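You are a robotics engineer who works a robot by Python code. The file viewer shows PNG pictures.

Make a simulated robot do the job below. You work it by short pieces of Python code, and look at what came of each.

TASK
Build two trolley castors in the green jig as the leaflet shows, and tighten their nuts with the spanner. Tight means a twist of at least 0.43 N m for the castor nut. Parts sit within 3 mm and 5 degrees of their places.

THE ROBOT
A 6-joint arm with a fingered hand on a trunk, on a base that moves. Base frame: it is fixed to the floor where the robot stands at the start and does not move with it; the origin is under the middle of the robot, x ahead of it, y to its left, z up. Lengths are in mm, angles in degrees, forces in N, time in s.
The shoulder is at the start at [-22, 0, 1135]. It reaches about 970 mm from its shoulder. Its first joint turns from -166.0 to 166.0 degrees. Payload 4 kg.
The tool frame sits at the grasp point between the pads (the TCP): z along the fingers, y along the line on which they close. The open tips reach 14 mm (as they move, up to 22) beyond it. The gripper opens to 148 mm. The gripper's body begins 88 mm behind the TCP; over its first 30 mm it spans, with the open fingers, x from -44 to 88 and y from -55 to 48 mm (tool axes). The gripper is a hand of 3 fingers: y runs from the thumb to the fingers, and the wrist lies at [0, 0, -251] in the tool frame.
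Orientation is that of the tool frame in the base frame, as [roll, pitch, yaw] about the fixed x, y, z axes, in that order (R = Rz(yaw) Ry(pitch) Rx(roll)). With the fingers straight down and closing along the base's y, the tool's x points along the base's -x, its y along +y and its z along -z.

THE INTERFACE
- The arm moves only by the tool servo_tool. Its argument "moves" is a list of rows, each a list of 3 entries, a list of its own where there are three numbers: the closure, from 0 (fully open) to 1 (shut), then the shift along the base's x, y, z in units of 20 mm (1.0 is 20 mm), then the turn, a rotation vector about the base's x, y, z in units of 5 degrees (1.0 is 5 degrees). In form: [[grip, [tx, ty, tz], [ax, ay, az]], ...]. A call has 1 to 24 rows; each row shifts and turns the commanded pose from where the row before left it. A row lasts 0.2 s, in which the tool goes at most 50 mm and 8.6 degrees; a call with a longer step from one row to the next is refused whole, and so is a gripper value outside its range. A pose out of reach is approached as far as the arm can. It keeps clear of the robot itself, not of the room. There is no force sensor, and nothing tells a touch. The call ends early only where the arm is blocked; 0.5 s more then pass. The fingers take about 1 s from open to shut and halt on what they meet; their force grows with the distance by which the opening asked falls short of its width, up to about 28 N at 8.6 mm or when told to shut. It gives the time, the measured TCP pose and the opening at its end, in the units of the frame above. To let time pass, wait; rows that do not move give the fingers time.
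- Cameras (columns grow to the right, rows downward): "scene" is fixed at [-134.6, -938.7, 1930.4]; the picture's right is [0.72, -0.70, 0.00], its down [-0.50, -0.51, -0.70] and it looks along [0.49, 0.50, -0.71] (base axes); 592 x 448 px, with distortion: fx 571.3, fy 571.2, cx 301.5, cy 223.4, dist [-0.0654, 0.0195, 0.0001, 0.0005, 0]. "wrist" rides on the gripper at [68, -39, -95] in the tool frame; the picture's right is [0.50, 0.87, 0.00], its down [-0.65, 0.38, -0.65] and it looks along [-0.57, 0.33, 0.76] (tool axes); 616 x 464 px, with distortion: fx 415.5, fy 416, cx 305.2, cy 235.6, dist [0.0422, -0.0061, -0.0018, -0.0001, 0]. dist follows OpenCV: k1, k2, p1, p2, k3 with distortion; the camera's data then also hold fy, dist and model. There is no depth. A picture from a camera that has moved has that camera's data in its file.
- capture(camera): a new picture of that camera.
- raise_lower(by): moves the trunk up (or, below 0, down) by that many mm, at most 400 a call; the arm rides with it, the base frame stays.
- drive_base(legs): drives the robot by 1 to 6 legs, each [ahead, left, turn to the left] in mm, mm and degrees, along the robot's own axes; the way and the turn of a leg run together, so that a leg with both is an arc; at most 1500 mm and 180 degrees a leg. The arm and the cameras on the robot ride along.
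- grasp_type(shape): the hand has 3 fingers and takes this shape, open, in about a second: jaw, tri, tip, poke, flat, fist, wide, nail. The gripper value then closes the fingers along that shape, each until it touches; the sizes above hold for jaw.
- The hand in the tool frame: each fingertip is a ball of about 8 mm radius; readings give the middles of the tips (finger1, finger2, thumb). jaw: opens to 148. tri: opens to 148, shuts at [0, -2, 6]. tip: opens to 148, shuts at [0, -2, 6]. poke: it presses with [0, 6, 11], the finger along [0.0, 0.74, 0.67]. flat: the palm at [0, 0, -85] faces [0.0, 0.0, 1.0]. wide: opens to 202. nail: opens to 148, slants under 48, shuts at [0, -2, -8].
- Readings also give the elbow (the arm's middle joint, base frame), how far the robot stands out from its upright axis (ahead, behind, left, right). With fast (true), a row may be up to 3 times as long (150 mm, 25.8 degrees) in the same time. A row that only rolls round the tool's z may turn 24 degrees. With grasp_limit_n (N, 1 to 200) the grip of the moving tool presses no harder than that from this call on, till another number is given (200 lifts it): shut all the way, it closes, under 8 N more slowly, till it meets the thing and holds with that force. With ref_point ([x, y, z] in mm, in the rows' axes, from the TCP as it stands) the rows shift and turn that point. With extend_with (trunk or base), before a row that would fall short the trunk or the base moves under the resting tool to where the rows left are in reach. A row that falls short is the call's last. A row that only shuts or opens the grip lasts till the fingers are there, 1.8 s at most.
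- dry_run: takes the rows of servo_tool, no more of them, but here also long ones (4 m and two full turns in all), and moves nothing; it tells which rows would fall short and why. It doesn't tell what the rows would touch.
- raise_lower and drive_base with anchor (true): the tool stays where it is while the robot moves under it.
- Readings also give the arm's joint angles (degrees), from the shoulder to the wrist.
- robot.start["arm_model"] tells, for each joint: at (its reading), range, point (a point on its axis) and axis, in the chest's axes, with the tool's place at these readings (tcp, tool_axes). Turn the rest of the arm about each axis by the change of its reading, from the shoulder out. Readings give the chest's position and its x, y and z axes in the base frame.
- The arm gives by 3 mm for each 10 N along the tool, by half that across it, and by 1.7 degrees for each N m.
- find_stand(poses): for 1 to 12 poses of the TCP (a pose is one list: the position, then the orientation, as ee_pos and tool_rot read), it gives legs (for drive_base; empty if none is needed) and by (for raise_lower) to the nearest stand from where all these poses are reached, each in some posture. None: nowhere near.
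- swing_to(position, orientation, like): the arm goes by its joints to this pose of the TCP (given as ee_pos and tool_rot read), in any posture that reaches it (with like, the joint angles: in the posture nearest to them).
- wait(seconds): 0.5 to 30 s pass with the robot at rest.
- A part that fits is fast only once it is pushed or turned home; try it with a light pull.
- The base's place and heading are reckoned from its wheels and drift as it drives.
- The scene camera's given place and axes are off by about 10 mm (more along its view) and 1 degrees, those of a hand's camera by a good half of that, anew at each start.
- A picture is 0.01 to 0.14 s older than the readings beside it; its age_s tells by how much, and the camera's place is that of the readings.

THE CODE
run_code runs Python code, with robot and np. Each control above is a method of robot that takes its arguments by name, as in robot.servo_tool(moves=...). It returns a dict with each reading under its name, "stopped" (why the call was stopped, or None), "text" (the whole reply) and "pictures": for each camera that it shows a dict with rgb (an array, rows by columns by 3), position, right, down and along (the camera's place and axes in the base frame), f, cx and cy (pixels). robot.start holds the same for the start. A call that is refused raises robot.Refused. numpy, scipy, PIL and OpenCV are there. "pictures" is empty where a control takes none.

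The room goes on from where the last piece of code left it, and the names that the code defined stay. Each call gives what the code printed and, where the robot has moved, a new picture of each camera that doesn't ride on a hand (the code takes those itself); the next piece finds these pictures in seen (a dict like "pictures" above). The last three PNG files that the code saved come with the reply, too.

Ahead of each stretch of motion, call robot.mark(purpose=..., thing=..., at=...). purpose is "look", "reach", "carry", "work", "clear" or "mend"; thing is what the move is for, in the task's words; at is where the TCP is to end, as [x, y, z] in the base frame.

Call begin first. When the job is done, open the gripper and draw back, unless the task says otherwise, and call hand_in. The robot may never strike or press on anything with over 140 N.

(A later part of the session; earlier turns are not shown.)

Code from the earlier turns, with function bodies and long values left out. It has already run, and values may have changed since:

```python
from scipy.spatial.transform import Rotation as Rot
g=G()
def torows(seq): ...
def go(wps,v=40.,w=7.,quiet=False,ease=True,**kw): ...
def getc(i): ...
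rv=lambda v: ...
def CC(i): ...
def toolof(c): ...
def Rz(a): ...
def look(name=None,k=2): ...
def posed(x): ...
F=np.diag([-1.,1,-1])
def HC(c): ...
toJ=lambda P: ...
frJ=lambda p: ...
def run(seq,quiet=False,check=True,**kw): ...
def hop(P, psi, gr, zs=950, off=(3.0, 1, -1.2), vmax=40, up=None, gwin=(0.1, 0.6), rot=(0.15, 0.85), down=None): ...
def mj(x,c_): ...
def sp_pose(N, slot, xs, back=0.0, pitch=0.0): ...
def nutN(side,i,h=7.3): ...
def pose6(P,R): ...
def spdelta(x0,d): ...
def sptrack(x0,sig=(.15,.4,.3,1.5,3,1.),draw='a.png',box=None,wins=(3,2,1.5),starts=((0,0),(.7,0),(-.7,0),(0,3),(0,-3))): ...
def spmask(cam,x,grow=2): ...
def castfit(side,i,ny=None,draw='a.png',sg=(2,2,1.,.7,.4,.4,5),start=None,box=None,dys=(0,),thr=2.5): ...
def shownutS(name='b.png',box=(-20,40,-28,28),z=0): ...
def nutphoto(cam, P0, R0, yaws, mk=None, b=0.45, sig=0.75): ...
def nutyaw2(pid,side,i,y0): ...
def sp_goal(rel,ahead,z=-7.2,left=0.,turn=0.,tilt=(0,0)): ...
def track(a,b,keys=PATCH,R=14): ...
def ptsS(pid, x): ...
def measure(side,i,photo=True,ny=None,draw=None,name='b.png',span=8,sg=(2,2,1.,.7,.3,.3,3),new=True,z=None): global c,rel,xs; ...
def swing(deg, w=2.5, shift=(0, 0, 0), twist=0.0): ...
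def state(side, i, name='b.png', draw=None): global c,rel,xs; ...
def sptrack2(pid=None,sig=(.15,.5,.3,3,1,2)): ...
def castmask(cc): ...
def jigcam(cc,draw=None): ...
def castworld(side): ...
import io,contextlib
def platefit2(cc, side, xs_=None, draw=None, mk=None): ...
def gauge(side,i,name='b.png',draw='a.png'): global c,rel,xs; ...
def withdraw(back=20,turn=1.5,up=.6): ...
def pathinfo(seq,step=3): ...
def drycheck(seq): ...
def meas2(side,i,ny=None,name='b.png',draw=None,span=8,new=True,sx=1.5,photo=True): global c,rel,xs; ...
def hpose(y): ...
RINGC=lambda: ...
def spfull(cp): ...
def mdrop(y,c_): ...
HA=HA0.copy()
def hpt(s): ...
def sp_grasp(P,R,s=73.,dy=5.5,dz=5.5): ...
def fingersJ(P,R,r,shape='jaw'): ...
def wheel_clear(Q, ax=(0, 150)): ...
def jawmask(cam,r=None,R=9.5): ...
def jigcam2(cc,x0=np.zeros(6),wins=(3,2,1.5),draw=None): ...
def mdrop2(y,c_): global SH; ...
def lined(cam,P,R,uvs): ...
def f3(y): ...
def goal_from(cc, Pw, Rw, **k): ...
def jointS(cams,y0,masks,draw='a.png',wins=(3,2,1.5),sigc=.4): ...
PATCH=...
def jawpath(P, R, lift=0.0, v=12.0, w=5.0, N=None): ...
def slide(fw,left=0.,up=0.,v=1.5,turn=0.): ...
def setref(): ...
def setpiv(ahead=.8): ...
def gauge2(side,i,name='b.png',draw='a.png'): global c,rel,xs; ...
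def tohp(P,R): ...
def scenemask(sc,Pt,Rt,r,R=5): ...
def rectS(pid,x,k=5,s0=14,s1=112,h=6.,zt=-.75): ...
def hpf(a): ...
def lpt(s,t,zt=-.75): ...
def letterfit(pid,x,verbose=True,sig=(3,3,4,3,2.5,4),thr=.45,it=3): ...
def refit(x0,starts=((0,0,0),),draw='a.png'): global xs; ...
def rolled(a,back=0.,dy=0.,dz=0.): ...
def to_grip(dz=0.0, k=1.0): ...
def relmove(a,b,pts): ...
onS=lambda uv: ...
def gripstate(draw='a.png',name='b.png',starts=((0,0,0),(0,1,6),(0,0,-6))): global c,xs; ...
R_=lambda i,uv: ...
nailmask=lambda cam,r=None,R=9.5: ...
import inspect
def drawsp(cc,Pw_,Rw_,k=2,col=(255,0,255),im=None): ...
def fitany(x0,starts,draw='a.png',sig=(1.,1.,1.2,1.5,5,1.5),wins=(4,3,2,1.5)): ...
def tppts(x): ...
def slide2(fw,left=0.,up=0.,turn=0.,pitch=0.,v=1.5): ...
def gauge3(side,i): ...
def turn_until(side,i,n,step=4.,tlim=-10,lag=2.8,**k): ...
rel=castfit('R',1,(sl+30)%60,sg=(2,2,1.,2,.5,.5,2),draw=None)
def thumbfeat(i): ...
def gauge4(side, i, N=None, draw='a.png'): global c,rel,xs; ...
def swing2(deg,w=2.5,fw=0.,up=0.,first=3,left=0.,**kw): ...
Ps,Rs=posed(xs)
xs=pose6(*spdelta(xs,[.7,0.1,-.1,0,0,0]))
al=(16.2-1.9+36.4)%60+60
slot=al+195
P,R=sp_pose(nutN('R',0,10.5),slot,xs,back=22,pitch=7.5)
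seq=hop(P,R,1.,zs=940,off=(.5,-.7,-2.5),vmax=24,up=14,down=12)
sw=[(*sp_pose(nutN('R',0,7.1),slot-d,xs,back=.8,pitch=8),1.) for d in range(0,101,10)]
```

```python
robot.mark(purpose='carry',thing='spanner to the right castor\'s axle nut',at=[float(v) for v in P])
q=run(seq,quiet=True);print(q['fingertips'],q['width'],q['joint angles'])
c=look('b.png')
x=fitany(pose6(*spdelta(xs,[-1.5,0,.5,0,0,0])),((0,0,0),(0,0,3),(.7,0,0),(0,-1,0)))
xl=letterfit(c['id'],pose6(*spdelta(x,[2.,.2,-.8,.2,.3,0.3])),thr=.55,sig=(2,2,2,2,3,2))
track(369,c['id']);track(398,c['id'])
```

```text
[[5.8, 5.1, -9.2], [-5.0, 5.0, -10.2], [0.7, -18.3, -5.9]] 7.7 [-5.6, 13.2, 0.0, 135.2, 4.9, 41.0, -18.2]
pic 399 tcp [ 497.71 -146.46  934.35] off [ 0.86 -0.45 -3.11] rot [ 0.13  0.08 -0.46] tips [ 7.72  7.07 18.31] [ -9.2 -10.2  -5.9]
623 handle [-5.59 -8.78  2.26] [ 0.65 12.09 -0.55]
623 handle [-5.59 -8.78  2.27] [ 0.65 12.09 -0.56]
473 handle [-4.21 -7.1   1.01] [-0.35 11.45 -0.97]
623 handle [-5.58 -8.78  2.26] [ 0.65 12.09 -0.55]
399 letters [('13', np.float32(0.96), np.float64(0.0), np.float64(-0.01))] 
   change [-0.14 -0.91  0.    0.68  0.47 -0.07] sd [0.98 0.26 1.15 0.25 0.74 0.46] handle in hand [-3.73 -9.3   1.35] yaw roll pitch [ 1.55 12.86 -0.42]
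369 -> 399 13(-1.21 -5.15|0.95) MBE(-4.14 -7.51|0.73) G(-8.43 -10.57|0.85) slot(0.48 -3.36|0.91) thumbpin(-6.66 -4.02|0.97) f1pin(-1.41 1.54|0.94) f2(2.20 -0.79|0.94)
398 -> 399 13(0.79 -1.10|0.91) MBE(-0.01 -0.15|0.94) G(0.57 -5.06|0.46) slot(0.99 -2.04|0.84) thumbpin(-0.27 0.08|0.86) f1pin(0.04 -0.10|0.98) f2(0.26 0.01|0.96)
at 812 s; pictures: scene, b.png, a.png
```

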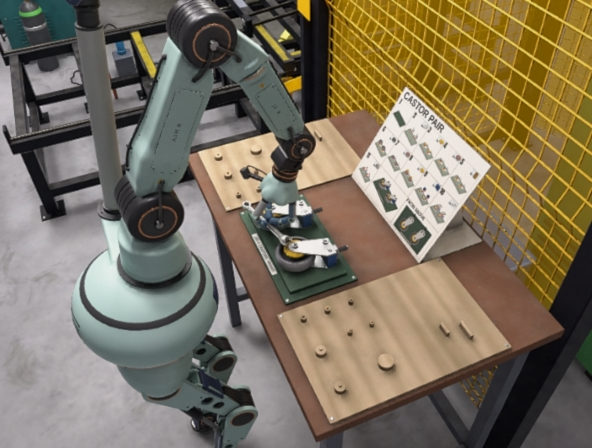

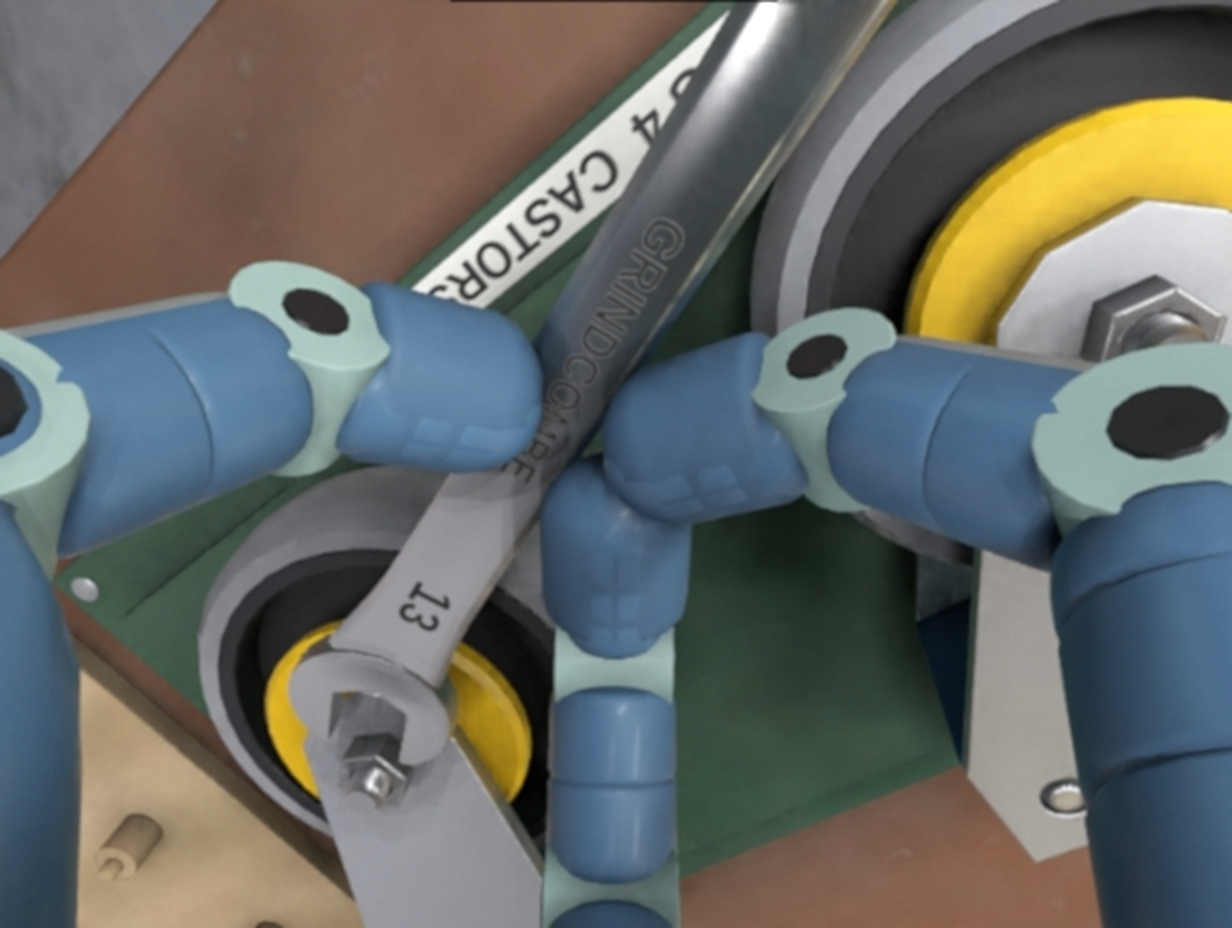

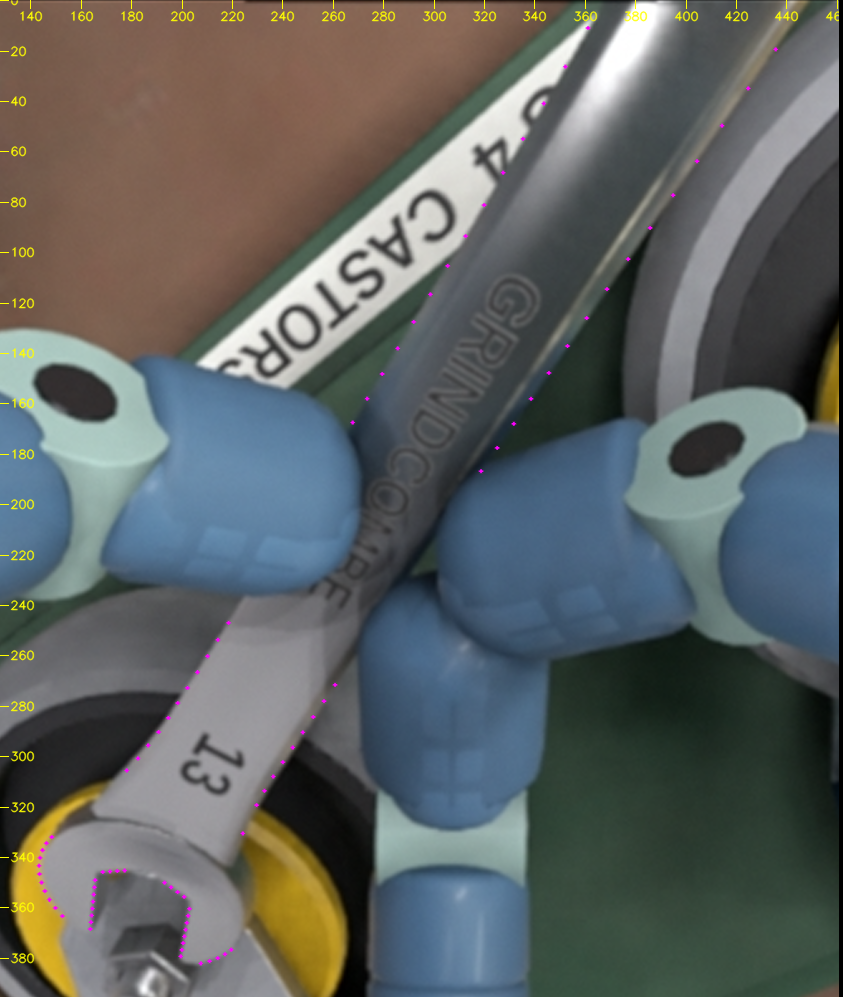

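```python
x1=pose6(*spdelta(x,[2.,.2,-.8,.2,.3,0.3]))
xs=sptrack(x1,sig=(.05,.4,.3,.5,1,.4),wins=(2,1.5),starts=((0,0),),draw=None)
Ps,Rs=posed(xs);print('handle',Ps+Rs@hpt(74),'jaw',Ps,np.degrees(Rot.from_matrix(Rs@HA).as_rotvec())[[2,0,1]])
PATCH.update({'13':(212,304,13,15),'MBE':(263,230,8,11),'G':(331,122,10,11),'slot':(172,348,7,7),'thumbpin':(158,156,22,16),'f1pin':(409,178,18,14),'f2':(306,332,30,12)})
setref();g.free=c['id']
meas2('R',0,14.3,new=False,draw='a.png');print(castworld('R'))
```

```text
spanner vs first hold: shift [ 0.13 -2.5  66.8 ] yaw roll pitch [ 0.68 11.76 -0.18] score 613
handle [-3.64 -8.5   1.49] jaw [71.49 -5.99  5.28] [ 0.72 11.56 -0.29]
399 -> 399 13(0.00 -0.00|1.00) MBE(-0.00 -0.00|1.00) G(0.00 0.01|1.00) slot(0.05 0.01|1.00) thumbpin(0.00 0.00|1.00) f1pin(-0.00 0.00|1.00) f2(-0.07 0.00|1.00)
spanner in grip: shift [ 0.  0. -0.] yaw roll pitch [-0. -0.  0.] ['13', 'MBE', 'G']
castor shift [ 1.35  0.89 -0.08] yaw/tilts [ 1.04 -2.42 -0.48] nut world yaw 14.0 sd [0.07 0.16 0.17 0.49]
stud foot in jaw frame: ahead 23.92 left 1.88 z -8.43 | nut turned -0.3 | tilts [ -0.04 -10.36]
   shading: nut turned -0.3 [532. 466. 418. 379. 371. 377. 422. 456. 510.]  vs plate 34.5
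(array([ 1.01,  1.33, 50.92]), array([[ 1.  , -0.02, -0.01],
       [ 0.02,  1.  ,  0.04],
       [ 0.01, -0.04,  1.  ]]))
at 812 s; pictures: a.png, b.png
```

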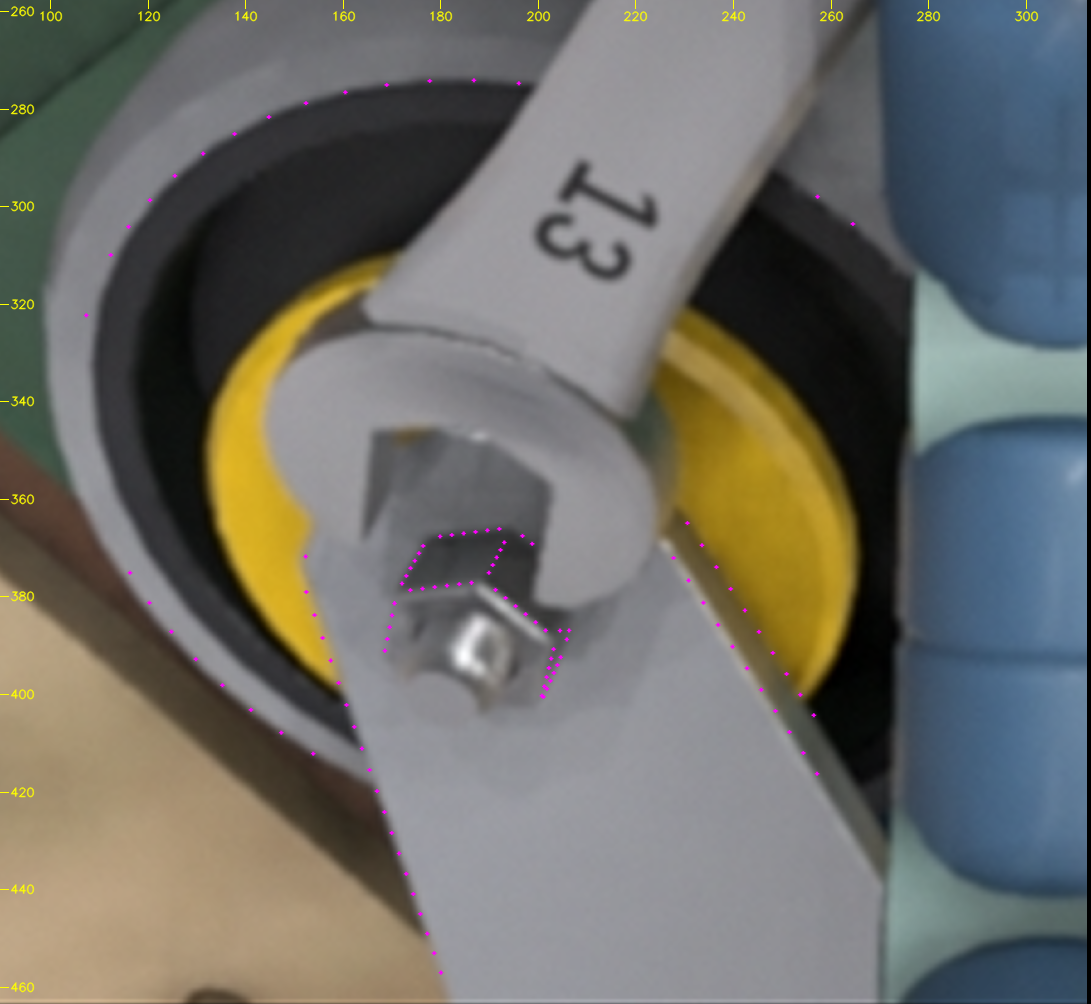

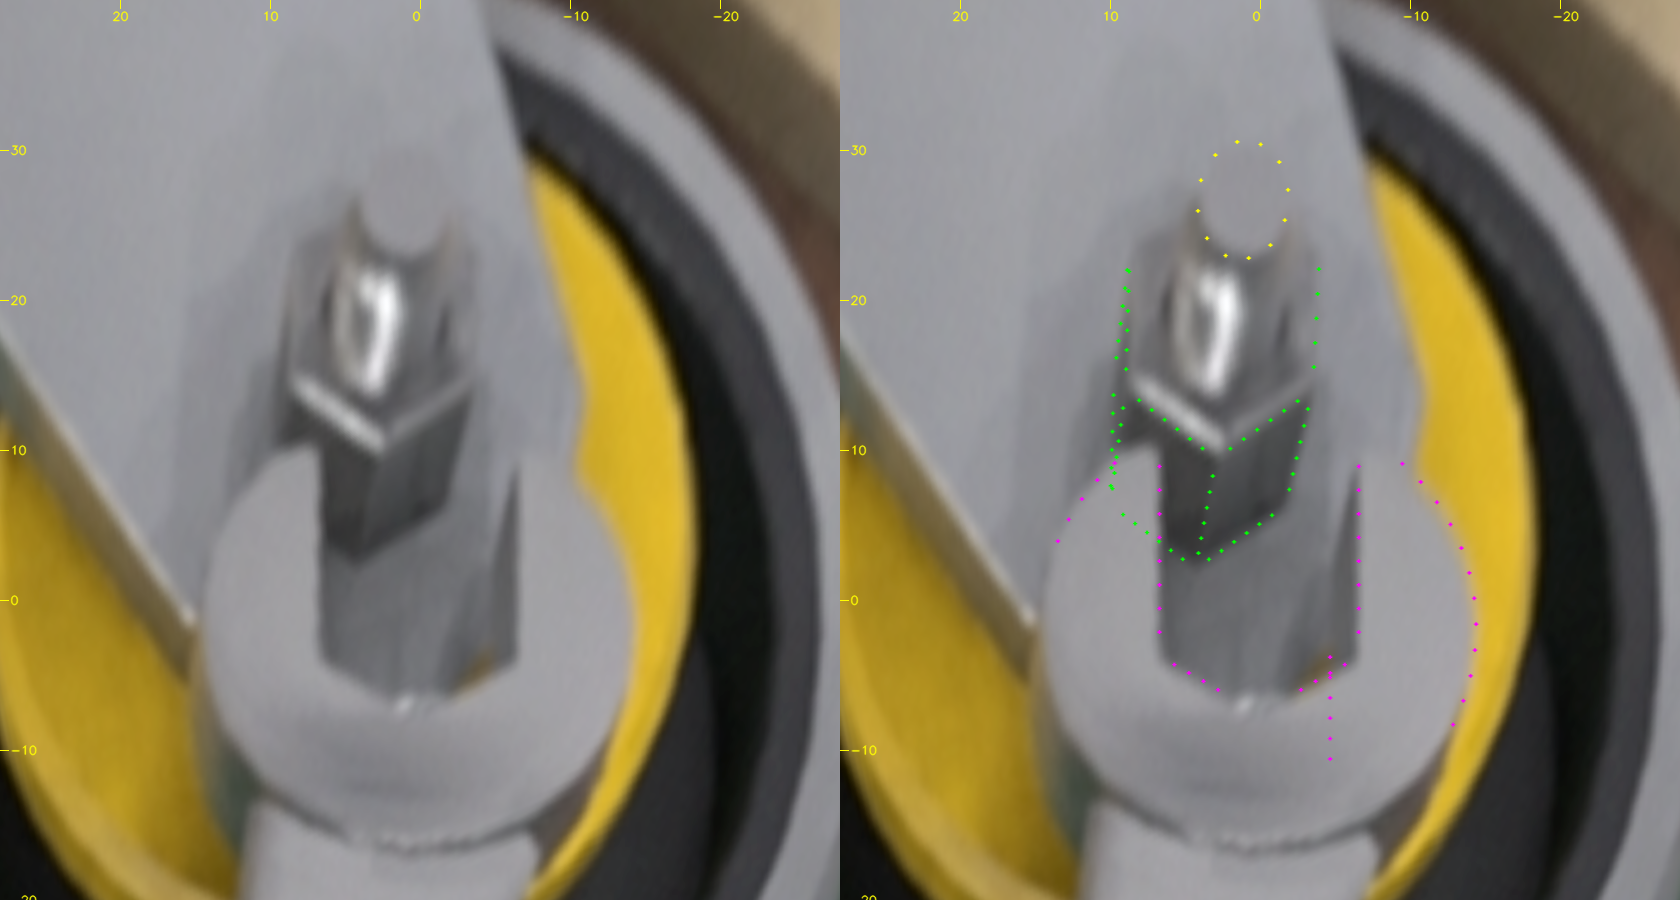

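```python
def meas3(side,i,ny,new=True,draw=None,span=8):
    global c,xs,rel
    if new: c=look()
    xs=sptrack2(sig=(.5,.5,.3,3,1,2));rel=castfit(side,i,ny,sg=(2,2,.7,1.,.08,.08,3),draw=draw)
    S,R,a=g.cast;o=nutphoto(HC(c),S+R[:,2]*6.5,R,a+np.arange(-span,span+.1,2),spmask(HC(c),xs,1));k=o[:,1].argmin();s=slice(max(k-2,0),k+3);pf=np.polyfit(o[s,0],o[s,1],2);d=-pf[1]/2/pf[0]-a
    g.turn2=rel[3]+d;print('   shading: nut turned %.1f'%(rel[3]+d),(o[:,1]*1000).round(),' vs plate %.1f'%(a+d),'nut J',castworld(side)[0]);shownutS('b.png')
meas3('R',0,14.3,new=False)
P,R=sp_goal(rel,15.3,-5.2,left=0,turn=rel[3]-.5*(rel[3]+g.turn2),tilt=(0,-8))
print(P-g.P,np.degrees(Rot.from_matrix(R@g.R.T).as_rotvec()))
robot.mark(purpose='work',thing='spanner onto the right castor\'s axle nut',at=[float(v) for v in P])
go([(P,R,g.grip)],v=3.5,w=1.5,quiet=True)
meas3('R',0,14.3,draw='a.png')
```

```text
399 -> 399 13(0.00 -0.00|1.00) MBE(-0.00 -0.00|1.00) G(0.00 0.01|1.00) slot(0.05 0.01|1.00) thumbpin(0.00 0.00|1.00) f1pin(-0.00 0.00|1.00) f2(-0.07 0.00|1.00)
spanner in grip: shift [ 0.  0. -0.] yaw roll pitch [-0. -0.  0.] ['13', 'MBE', 'G']
castor shift [ 1.51  1.41 -0.35] yaw/tilts [-1.72  0.12 -0.07] nut world yaw 16.0 sd [0.05 0.16 0.15 0.59]
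stud foot in jaw frame: ahead 23.63 left 2.32 z -8.74 | nut turned 1.8 | tilts [ 1.1  -8.05]
   shading: nut turned 1.3 [507. 458. 415. 387. 372. 401. 437. 472. 523.]  vs plate 38.8 nut J [ 1.16  1.85 50.65]
[ 1.71 -6.92 -4.3 ] [ 0.23 -1.07  1.5 ]
pic 400 tcp [ 500.55 -153.52  929.63] off [ 2.   -0.6  -3.52] rot [-0.02  0.01 -0.2 ] tips [ 7.72  8.32 18.31] [ -9.2 -10.2  -5.9]
399 -> 400 13(-2.17 -1.21|0.98) MBE(-1.26 -0.81|0.94) G(-0.19 0.10|0.97) slot(-2.37 -1.76|0.90) thumbpin(-0.89 -0.65|0.97) f1pin(-0.93 -0.01|0.99) f2(-1.12 -0.10|0.99)
spanner in grip: shift [ 0.11 -0.28 -0.17] yaw roll pitch [-0.62 -0.04 -0.06] ['13', 'MBE', 'G']
castor shift [ 2.32  1.2  -0.8 ] yaw/tilts [-1.53  0.02 -0.1 ] nut world yaw 20.6 sd [0.05 0.15 0.15 0.63]
stud foot in jaw frame: ahead 15.57 left 0.28 z -5.39 | nut turned 5.2 | tilts [ 0.07 -7.88]
   shading: nut turned -0.1 [477. 452. 450. 493. 542. 607. 671. 731. 787.]  vs plate 38.4 nut J [ 1.98  1.64 50.2 ]
at 813 s; pictures: scene, a.png, b.png
```

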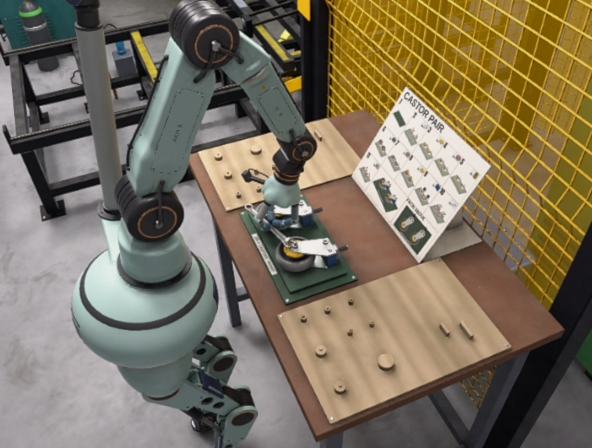

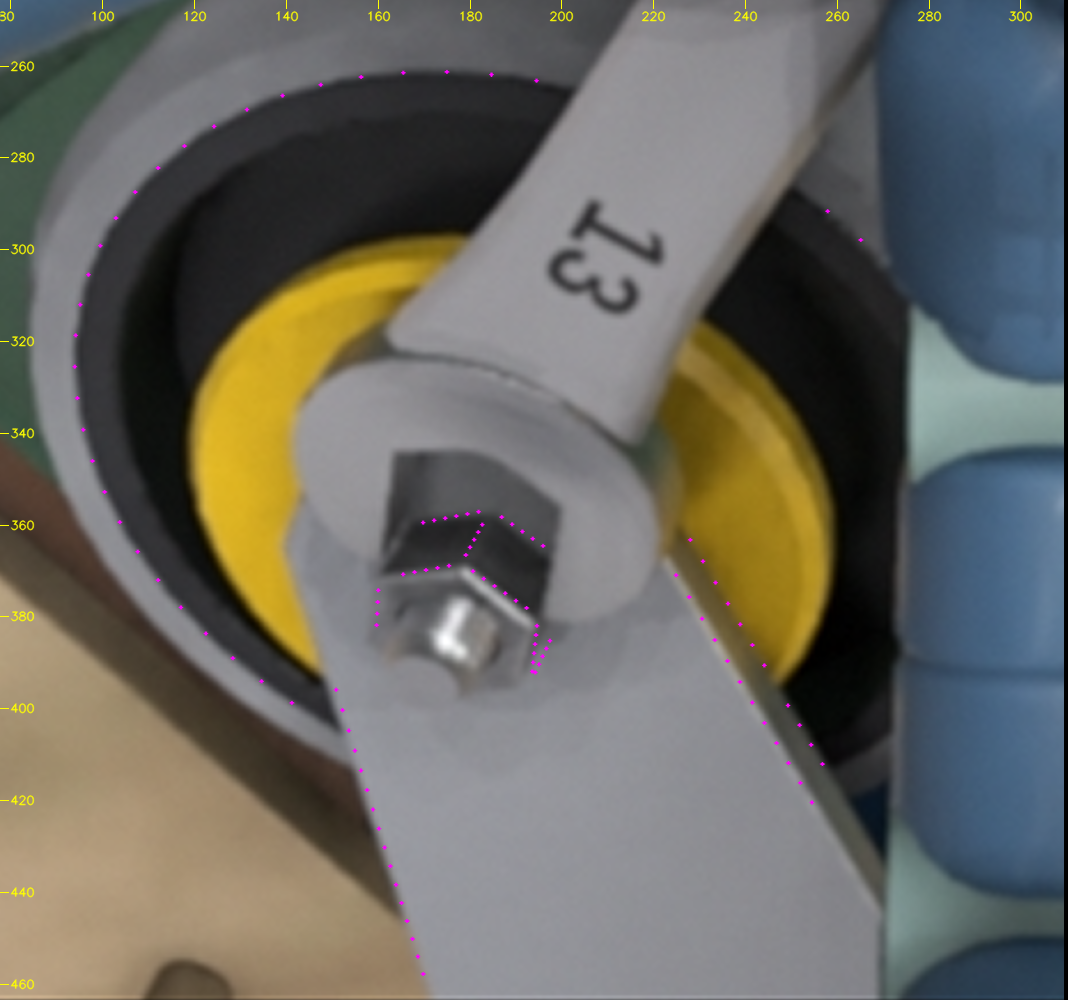

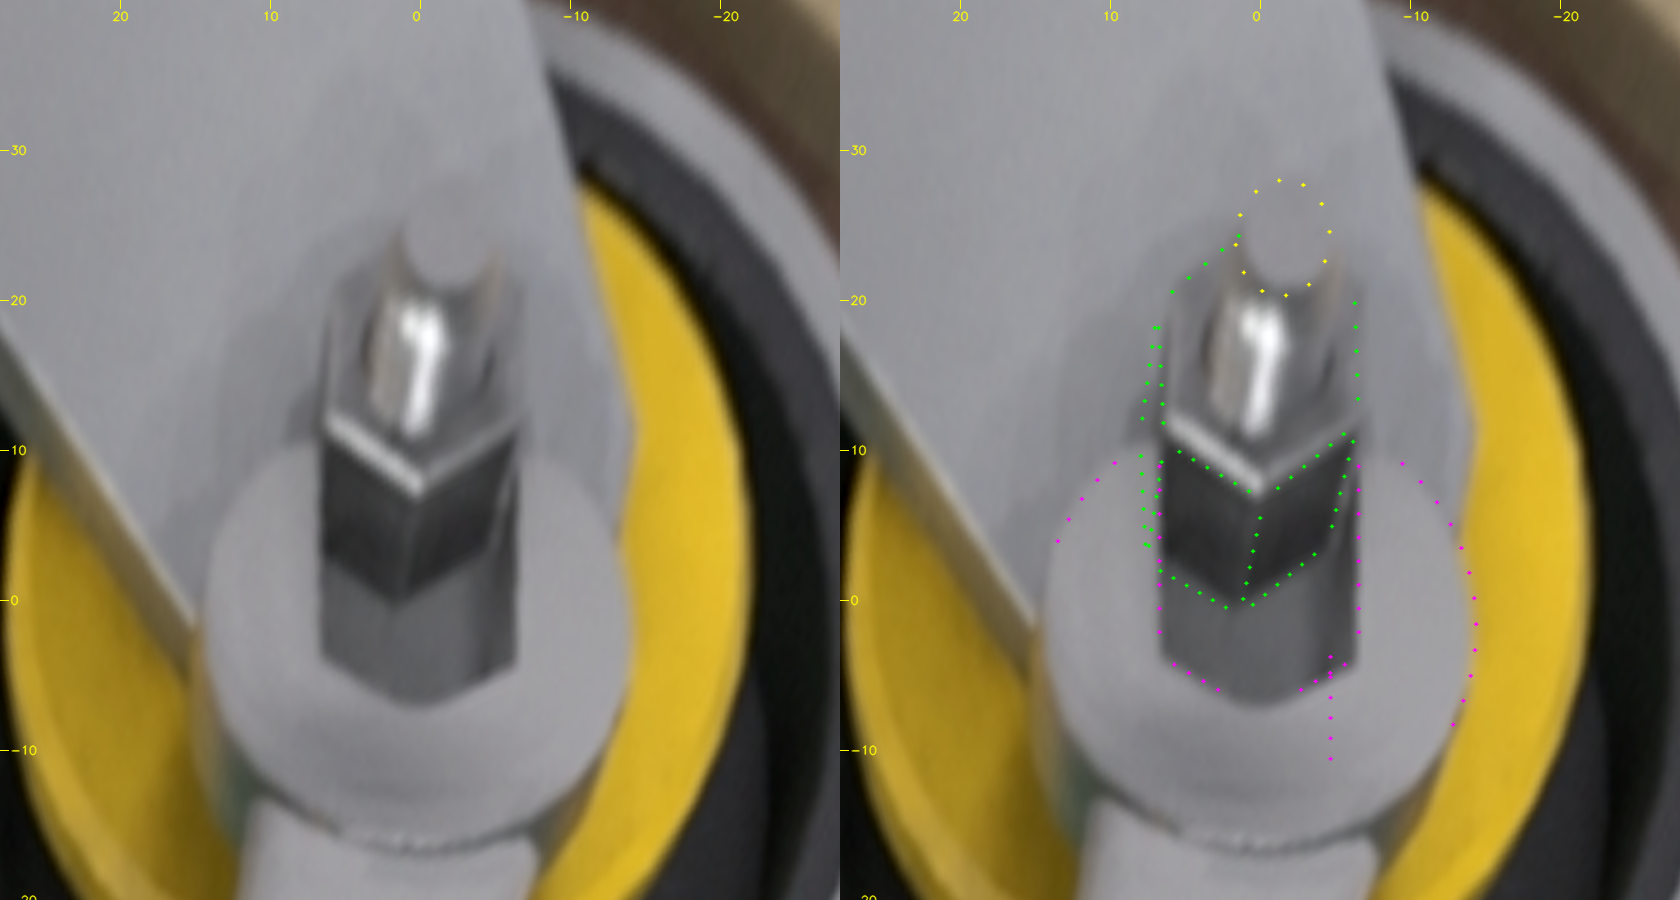

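```python
slide2(7.,left=-.3,up=.5)
meas3('R',0,15.5)
```

```text
pic 401 tcp [ 500.5  -159.79  931.81] off [ 0.37 -0.11 -1.84] rot [ 0.05  0.22 -0.23] tips [ 7.72  8.32 18.31] [ -9.2 -10.2  -5.9]
399 -> 401 13(-0.64 -0.10|0.97) MBE(-0.27 0.70|0.93) G(0.88 1.73|0.91) slot(-0.82 -0.11|0.93) thumbpin(-1.51 -0.10|0.93) f1pin(-0.03 0.17|0.98) f2(-0.40 0.26|0.96)
spanner in grip: shift [0.1  0.13 0.18] yaw roll pitch [-0.44  0.03  0.25] ['13', 'MBE', 'G']
castor shift [1.3  1.21 0.59] yaw/tilts [-1.55 -0.01  0.07] nut world yaw 15.8 sd [0.05 0.15 0.15 0.9 ]
stud foot in jaw frame: ahead 8.97 left 0.60 z -6.89 | nut turned 0.2 | tilts [-0.07 -8.21]
   shading: nut turned -0.3 [850. 796. 745. 704. 693. 718. 782. 855. 937.]  vs plate 38.4 nut J [ 0.95  1.65 51.59]
at 814 s; pictures: scene, b.png
```

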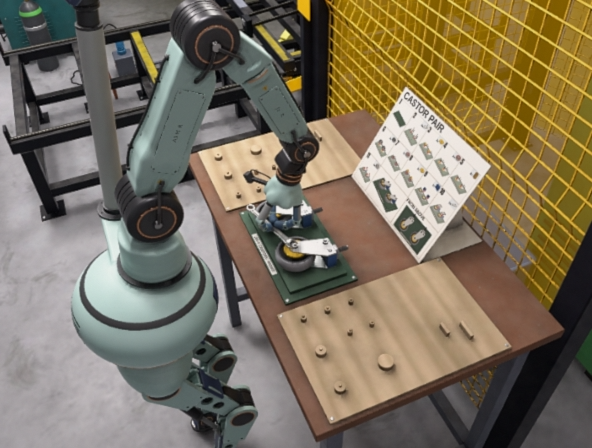

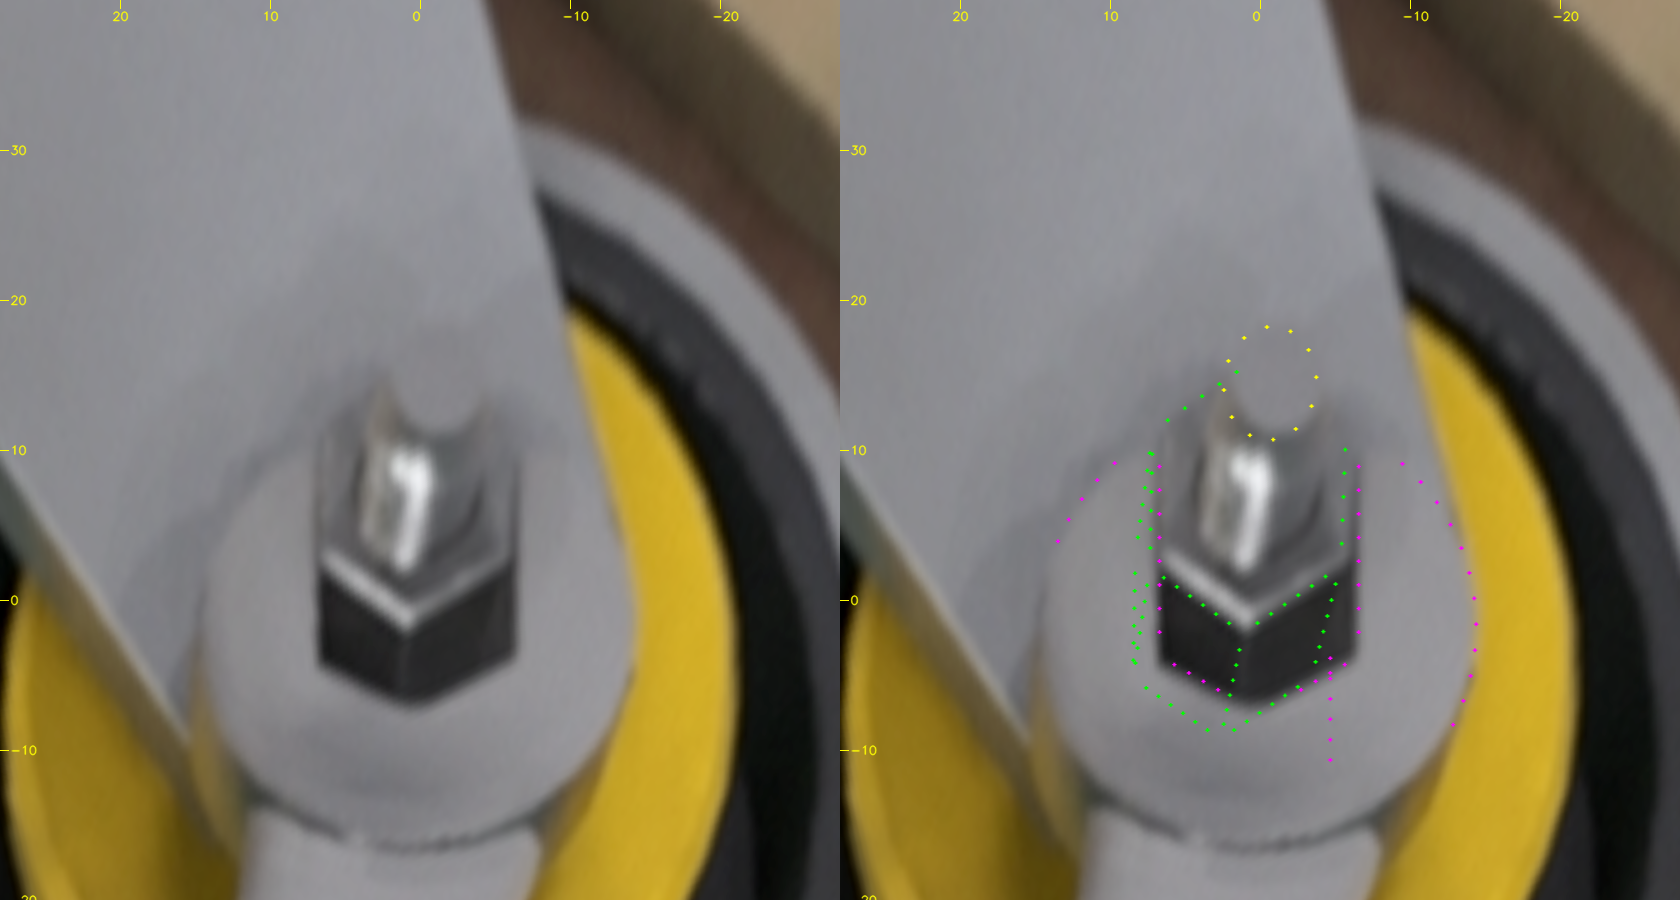

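```python
slide2(6.4,left=0.,up=-.2)
meas3('R',0,15.5)
Pt,Rt=toolof(c);Ps,Rs=posed(xs);print('ring',toJ(Pt+Rt@F@(Ps+Rs@RINGC())),'jaw',toJ(Pt+Rt@F@Ps))
N0=frJ(np.array([1.3,1.6,50.7]))
for i in (399,400,401,402):
    ck=c;c=CC(i);cc=getc(i)
    with contextlib.redirect_stdout(io.StringIO()): castfit('R',0,15.5,sg=(2,2,.7,1.,.08,.08,3),draw=None)
    S=g.cast[0];Rc_=cc['cmdR']@F;az=np.arctan2(Rc_[1,0],Rc_[0,0]);l=np.array([-np.sin(az),np.cos(az),0]);f_=np.array([np.cos(az),np.sin(az),0]);e=N0-cc['R']@F@S-cc['cmdP'];print(i,'lag %.2f fwd %.2f up %.2f'%(-e@l,e@f_,e[2]),'read',(cc['P']-cc['cmdP']).round(1));c=ck
```

```text
pic 402 tcp [ 502.28 -165.37  931.25] off [ 0.42  0.4  -2.21] rot [ 0.02  0.19 -0.33] tips [ 7.72  8.32 18.31] [ -9.2 -10.2  -5.9]
399 -> 402 13(-0.76 0.22|0.97) MBE(-0.09 0.90|0.96) G(1.15 1.82|0.94) slot(-2.00 0.22|0.87) thumbpin(-1.44 0.18|0.91) f1pin(0.13 0.39|0.96) f2(-0.29 0.46|0.95)
spanner in grip: shift [0.11 0.18 0.2 ] yaw roll pitch [-0.48  0.03  0.1 ] ['13', 'MBE', 'G']
castor shift [1.53 1.32 0.33] yaw/tilts [-1.72  0.    0.03] nut world yaw 17.1 sd [0.08 0.18 0.19 2.41]
stud foot in jaw frame: ahead 3.19 left 0.76 z -7.68 | nut turned 1.7 | tilts [-0.01 -8.03]
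   shading: nut turned -3.6 [263. 260. 261. 265. 274. 284. 296. 308. 304.]  vs plate 35.1 nut J [ 1.19  1.77 51.33]
ring [-55.69 141.25  76.76] jaw [-0.67  2.98 59.38]
399 lag -0.80 fwd 0.86 up -3.33 read [-2.1 -0.1 -2.8]
400 lag -1.18 fwd 0.77 up -3.42 read [-0.5  0.6 -2. ]
401 lag -0.54 fwd 0.25 up -2.83 read [-1.2  0.5 -0.7]
402 lag -0.22 fwd -0.23 up -2.89 read [-0.7 -1.2 -2.5]
at 816 s; pictures: scene, b.png
```

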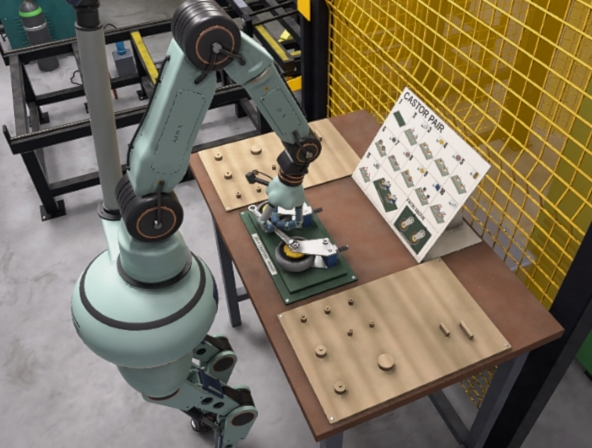

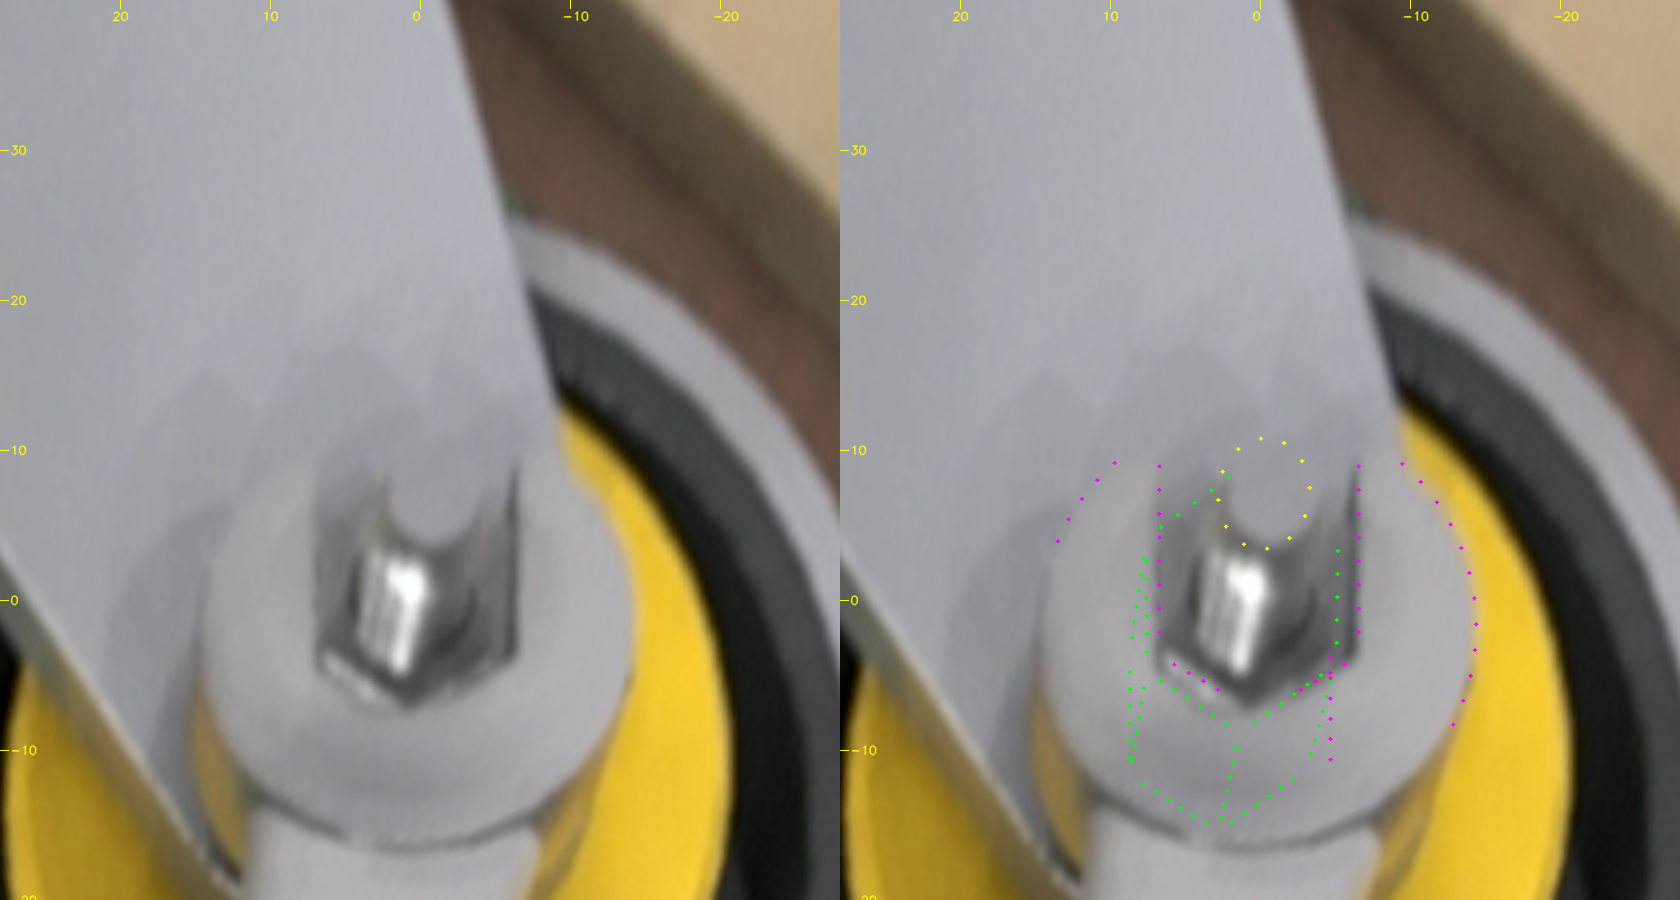

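```python
setref();setpiv(1.6);Nw=N0
def swing3(deg,lean=0.,w=2.,fw=0.,up=0.,**kw):
    Ps,Rs=posed(xs);Rh=g.R@F;C=g.P+Rh@(Ps+Rs@hpt(72));ax=(Rh@Rs@HA)[:,0];f_=(Rh@Rs)[:,0]*[1,1,0];n=max(1,int(np.ceil(abs(deg)/w)));seq=[]
    for k in range(1,n+1):
        a=k/n;L=rv(-lean*a*ax);Q=Rz(-deg*a);seq.append((g.piv+Q@(C+L@(g.P-C)+a*(fw*f_+[0,0,up])-g.piv),Q@L@g.R,g.grip))
    g.swung+=deg;return run(seq,quiet=True,**kw)
robot.mark(purpose='work',thing='tighten the right castor\'s axle nut',at=[float(v) for v in g.piv+Rz(-70)@(g.P-g.piv)])
swing3(3.5,lean=1.5,fw=-.3)
gauge4('R',0)
```

```text
403 sw 4 az 304.5 lag nut -0.2 read 1.4 | thumb -1.4 0.2 | grip shift -0.72 -0.18 0.73 yaw 0.95 roll -1.5 pitch -0.1 | nut in jaw 4.0 -0.2 -9.5 | castor yaw -1.2 fwd -0.2 bend -2.5 ['13', 'G'] f1 [0.1 0. ] f2 [0.1 0.5]
at 816 s; pictures: scene, a.png, b.png
```

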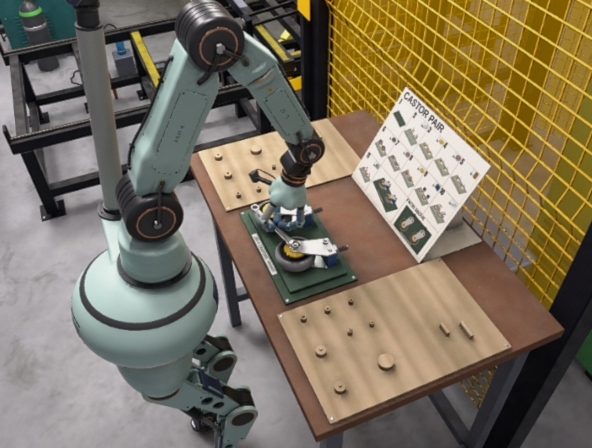

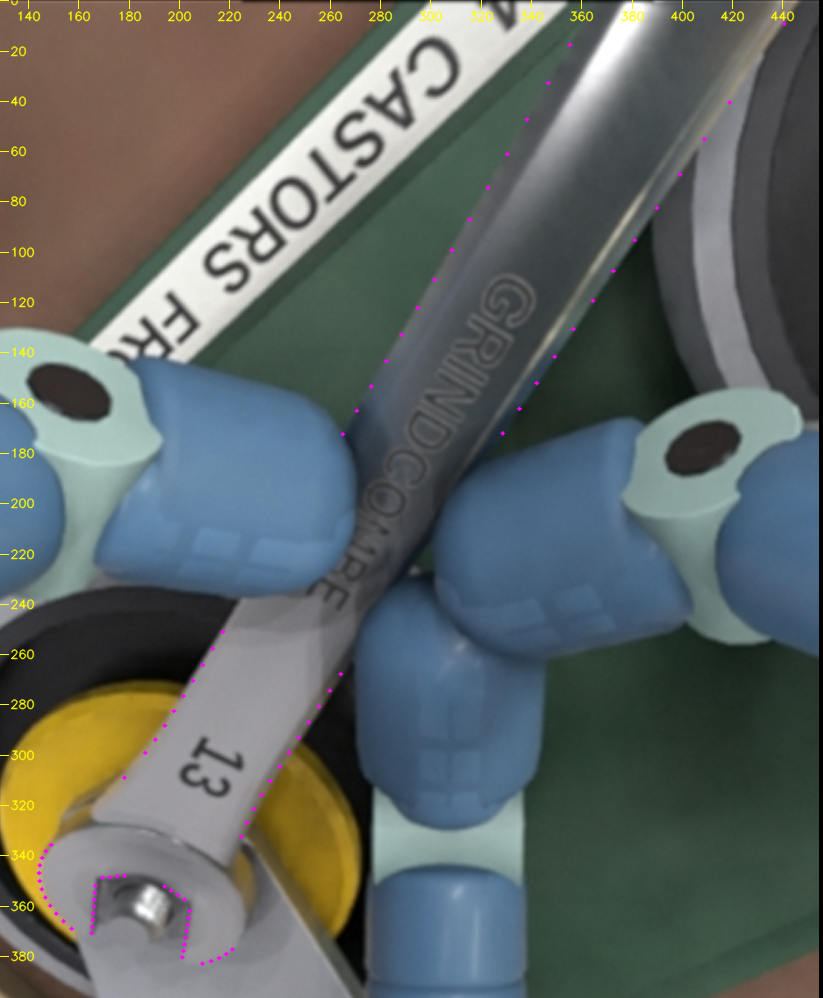

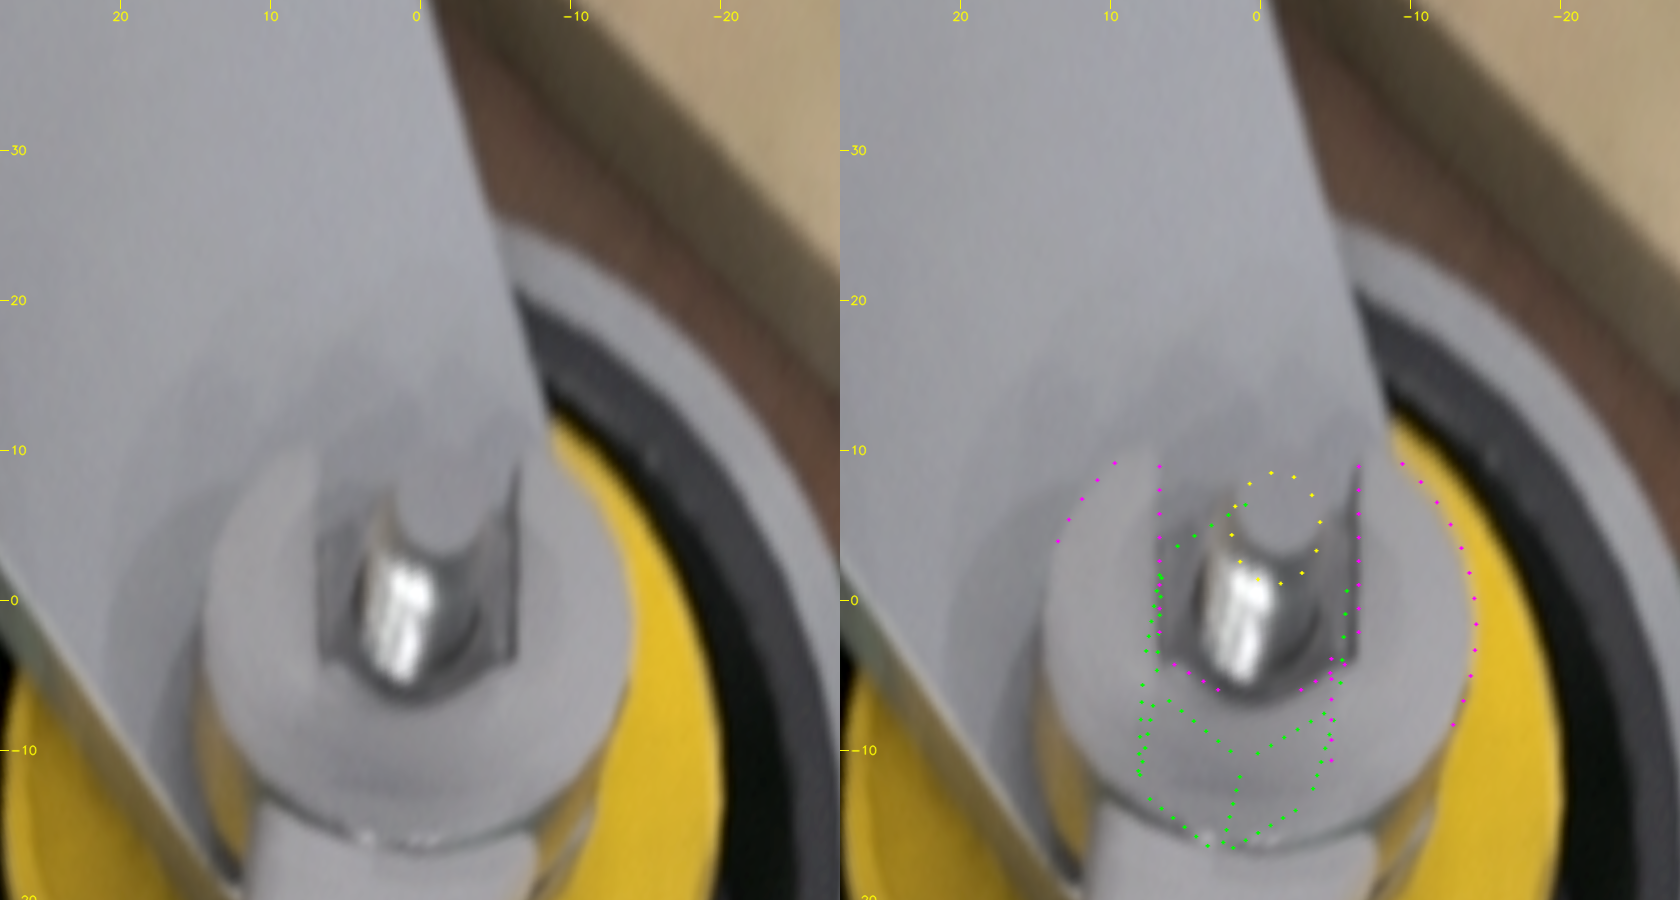

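```python
src=inspect.getsource(gauge4).replace("sg=(2,2,1.,2,.5,.5,2)","sg=(2,2,.6,1.5,.08,.08,2)").replace("dy=.24*t['thumbpin'][0]","dy=.24*(t['thumbpin'][0]+1.4)").replace("def gauge4","def gauge5")
exec(src)
def turn5(side,i,n,step=3.,tlim=-6.,**k):
    for _ in range(n):
        a0,t0=g.hist[-1][3],g.hist[-1][6];swing3(step,**k);k={};h=gauge5(side,i)
        if h[6]<tlim or h[6]<t0-2.2 or a0-h[3]<.45*step or rel[0]>5.5 or rel[2]<-9.6 or abs(h[12])>6 or h[10]<-1.2: print('stop');break
turn5('R',0,5,lean=1.5,up=-.6)
```

```text
404 sw 6 az 302.4 lag nut 1.0 read 2.4 | thumb -3.5 -0.7 | grip shift -1.20 -0.71 0.82 yaw 1.74 roll 0.3 pitch -0.1 | nut in jaw 2.6 0.7 -7.5 | castor yaw -2.4 fwd 1.6 bend -2.3 ['13', 'G'] f1 [-1.2 -1.1] f2 [-1.   0.4]
405 sw 10 az 301.7 lag nut 2.7 read 3.9 | thumb -6.8 -2.5 | grip shift -0.68 -1.69 1.00 yaw 4.35 roll 0.8 pitch 0.0 | nut in jaw 3.3 0.1 -7.7 | castor yaw -2.0 fwd 0.7 bend -2.0 ['13', 'G'] f1 [-4.1 -2.4] f2 [-2.8 -0.2]
stop
at 818 s; pictures: scene, a.png, b.png
```

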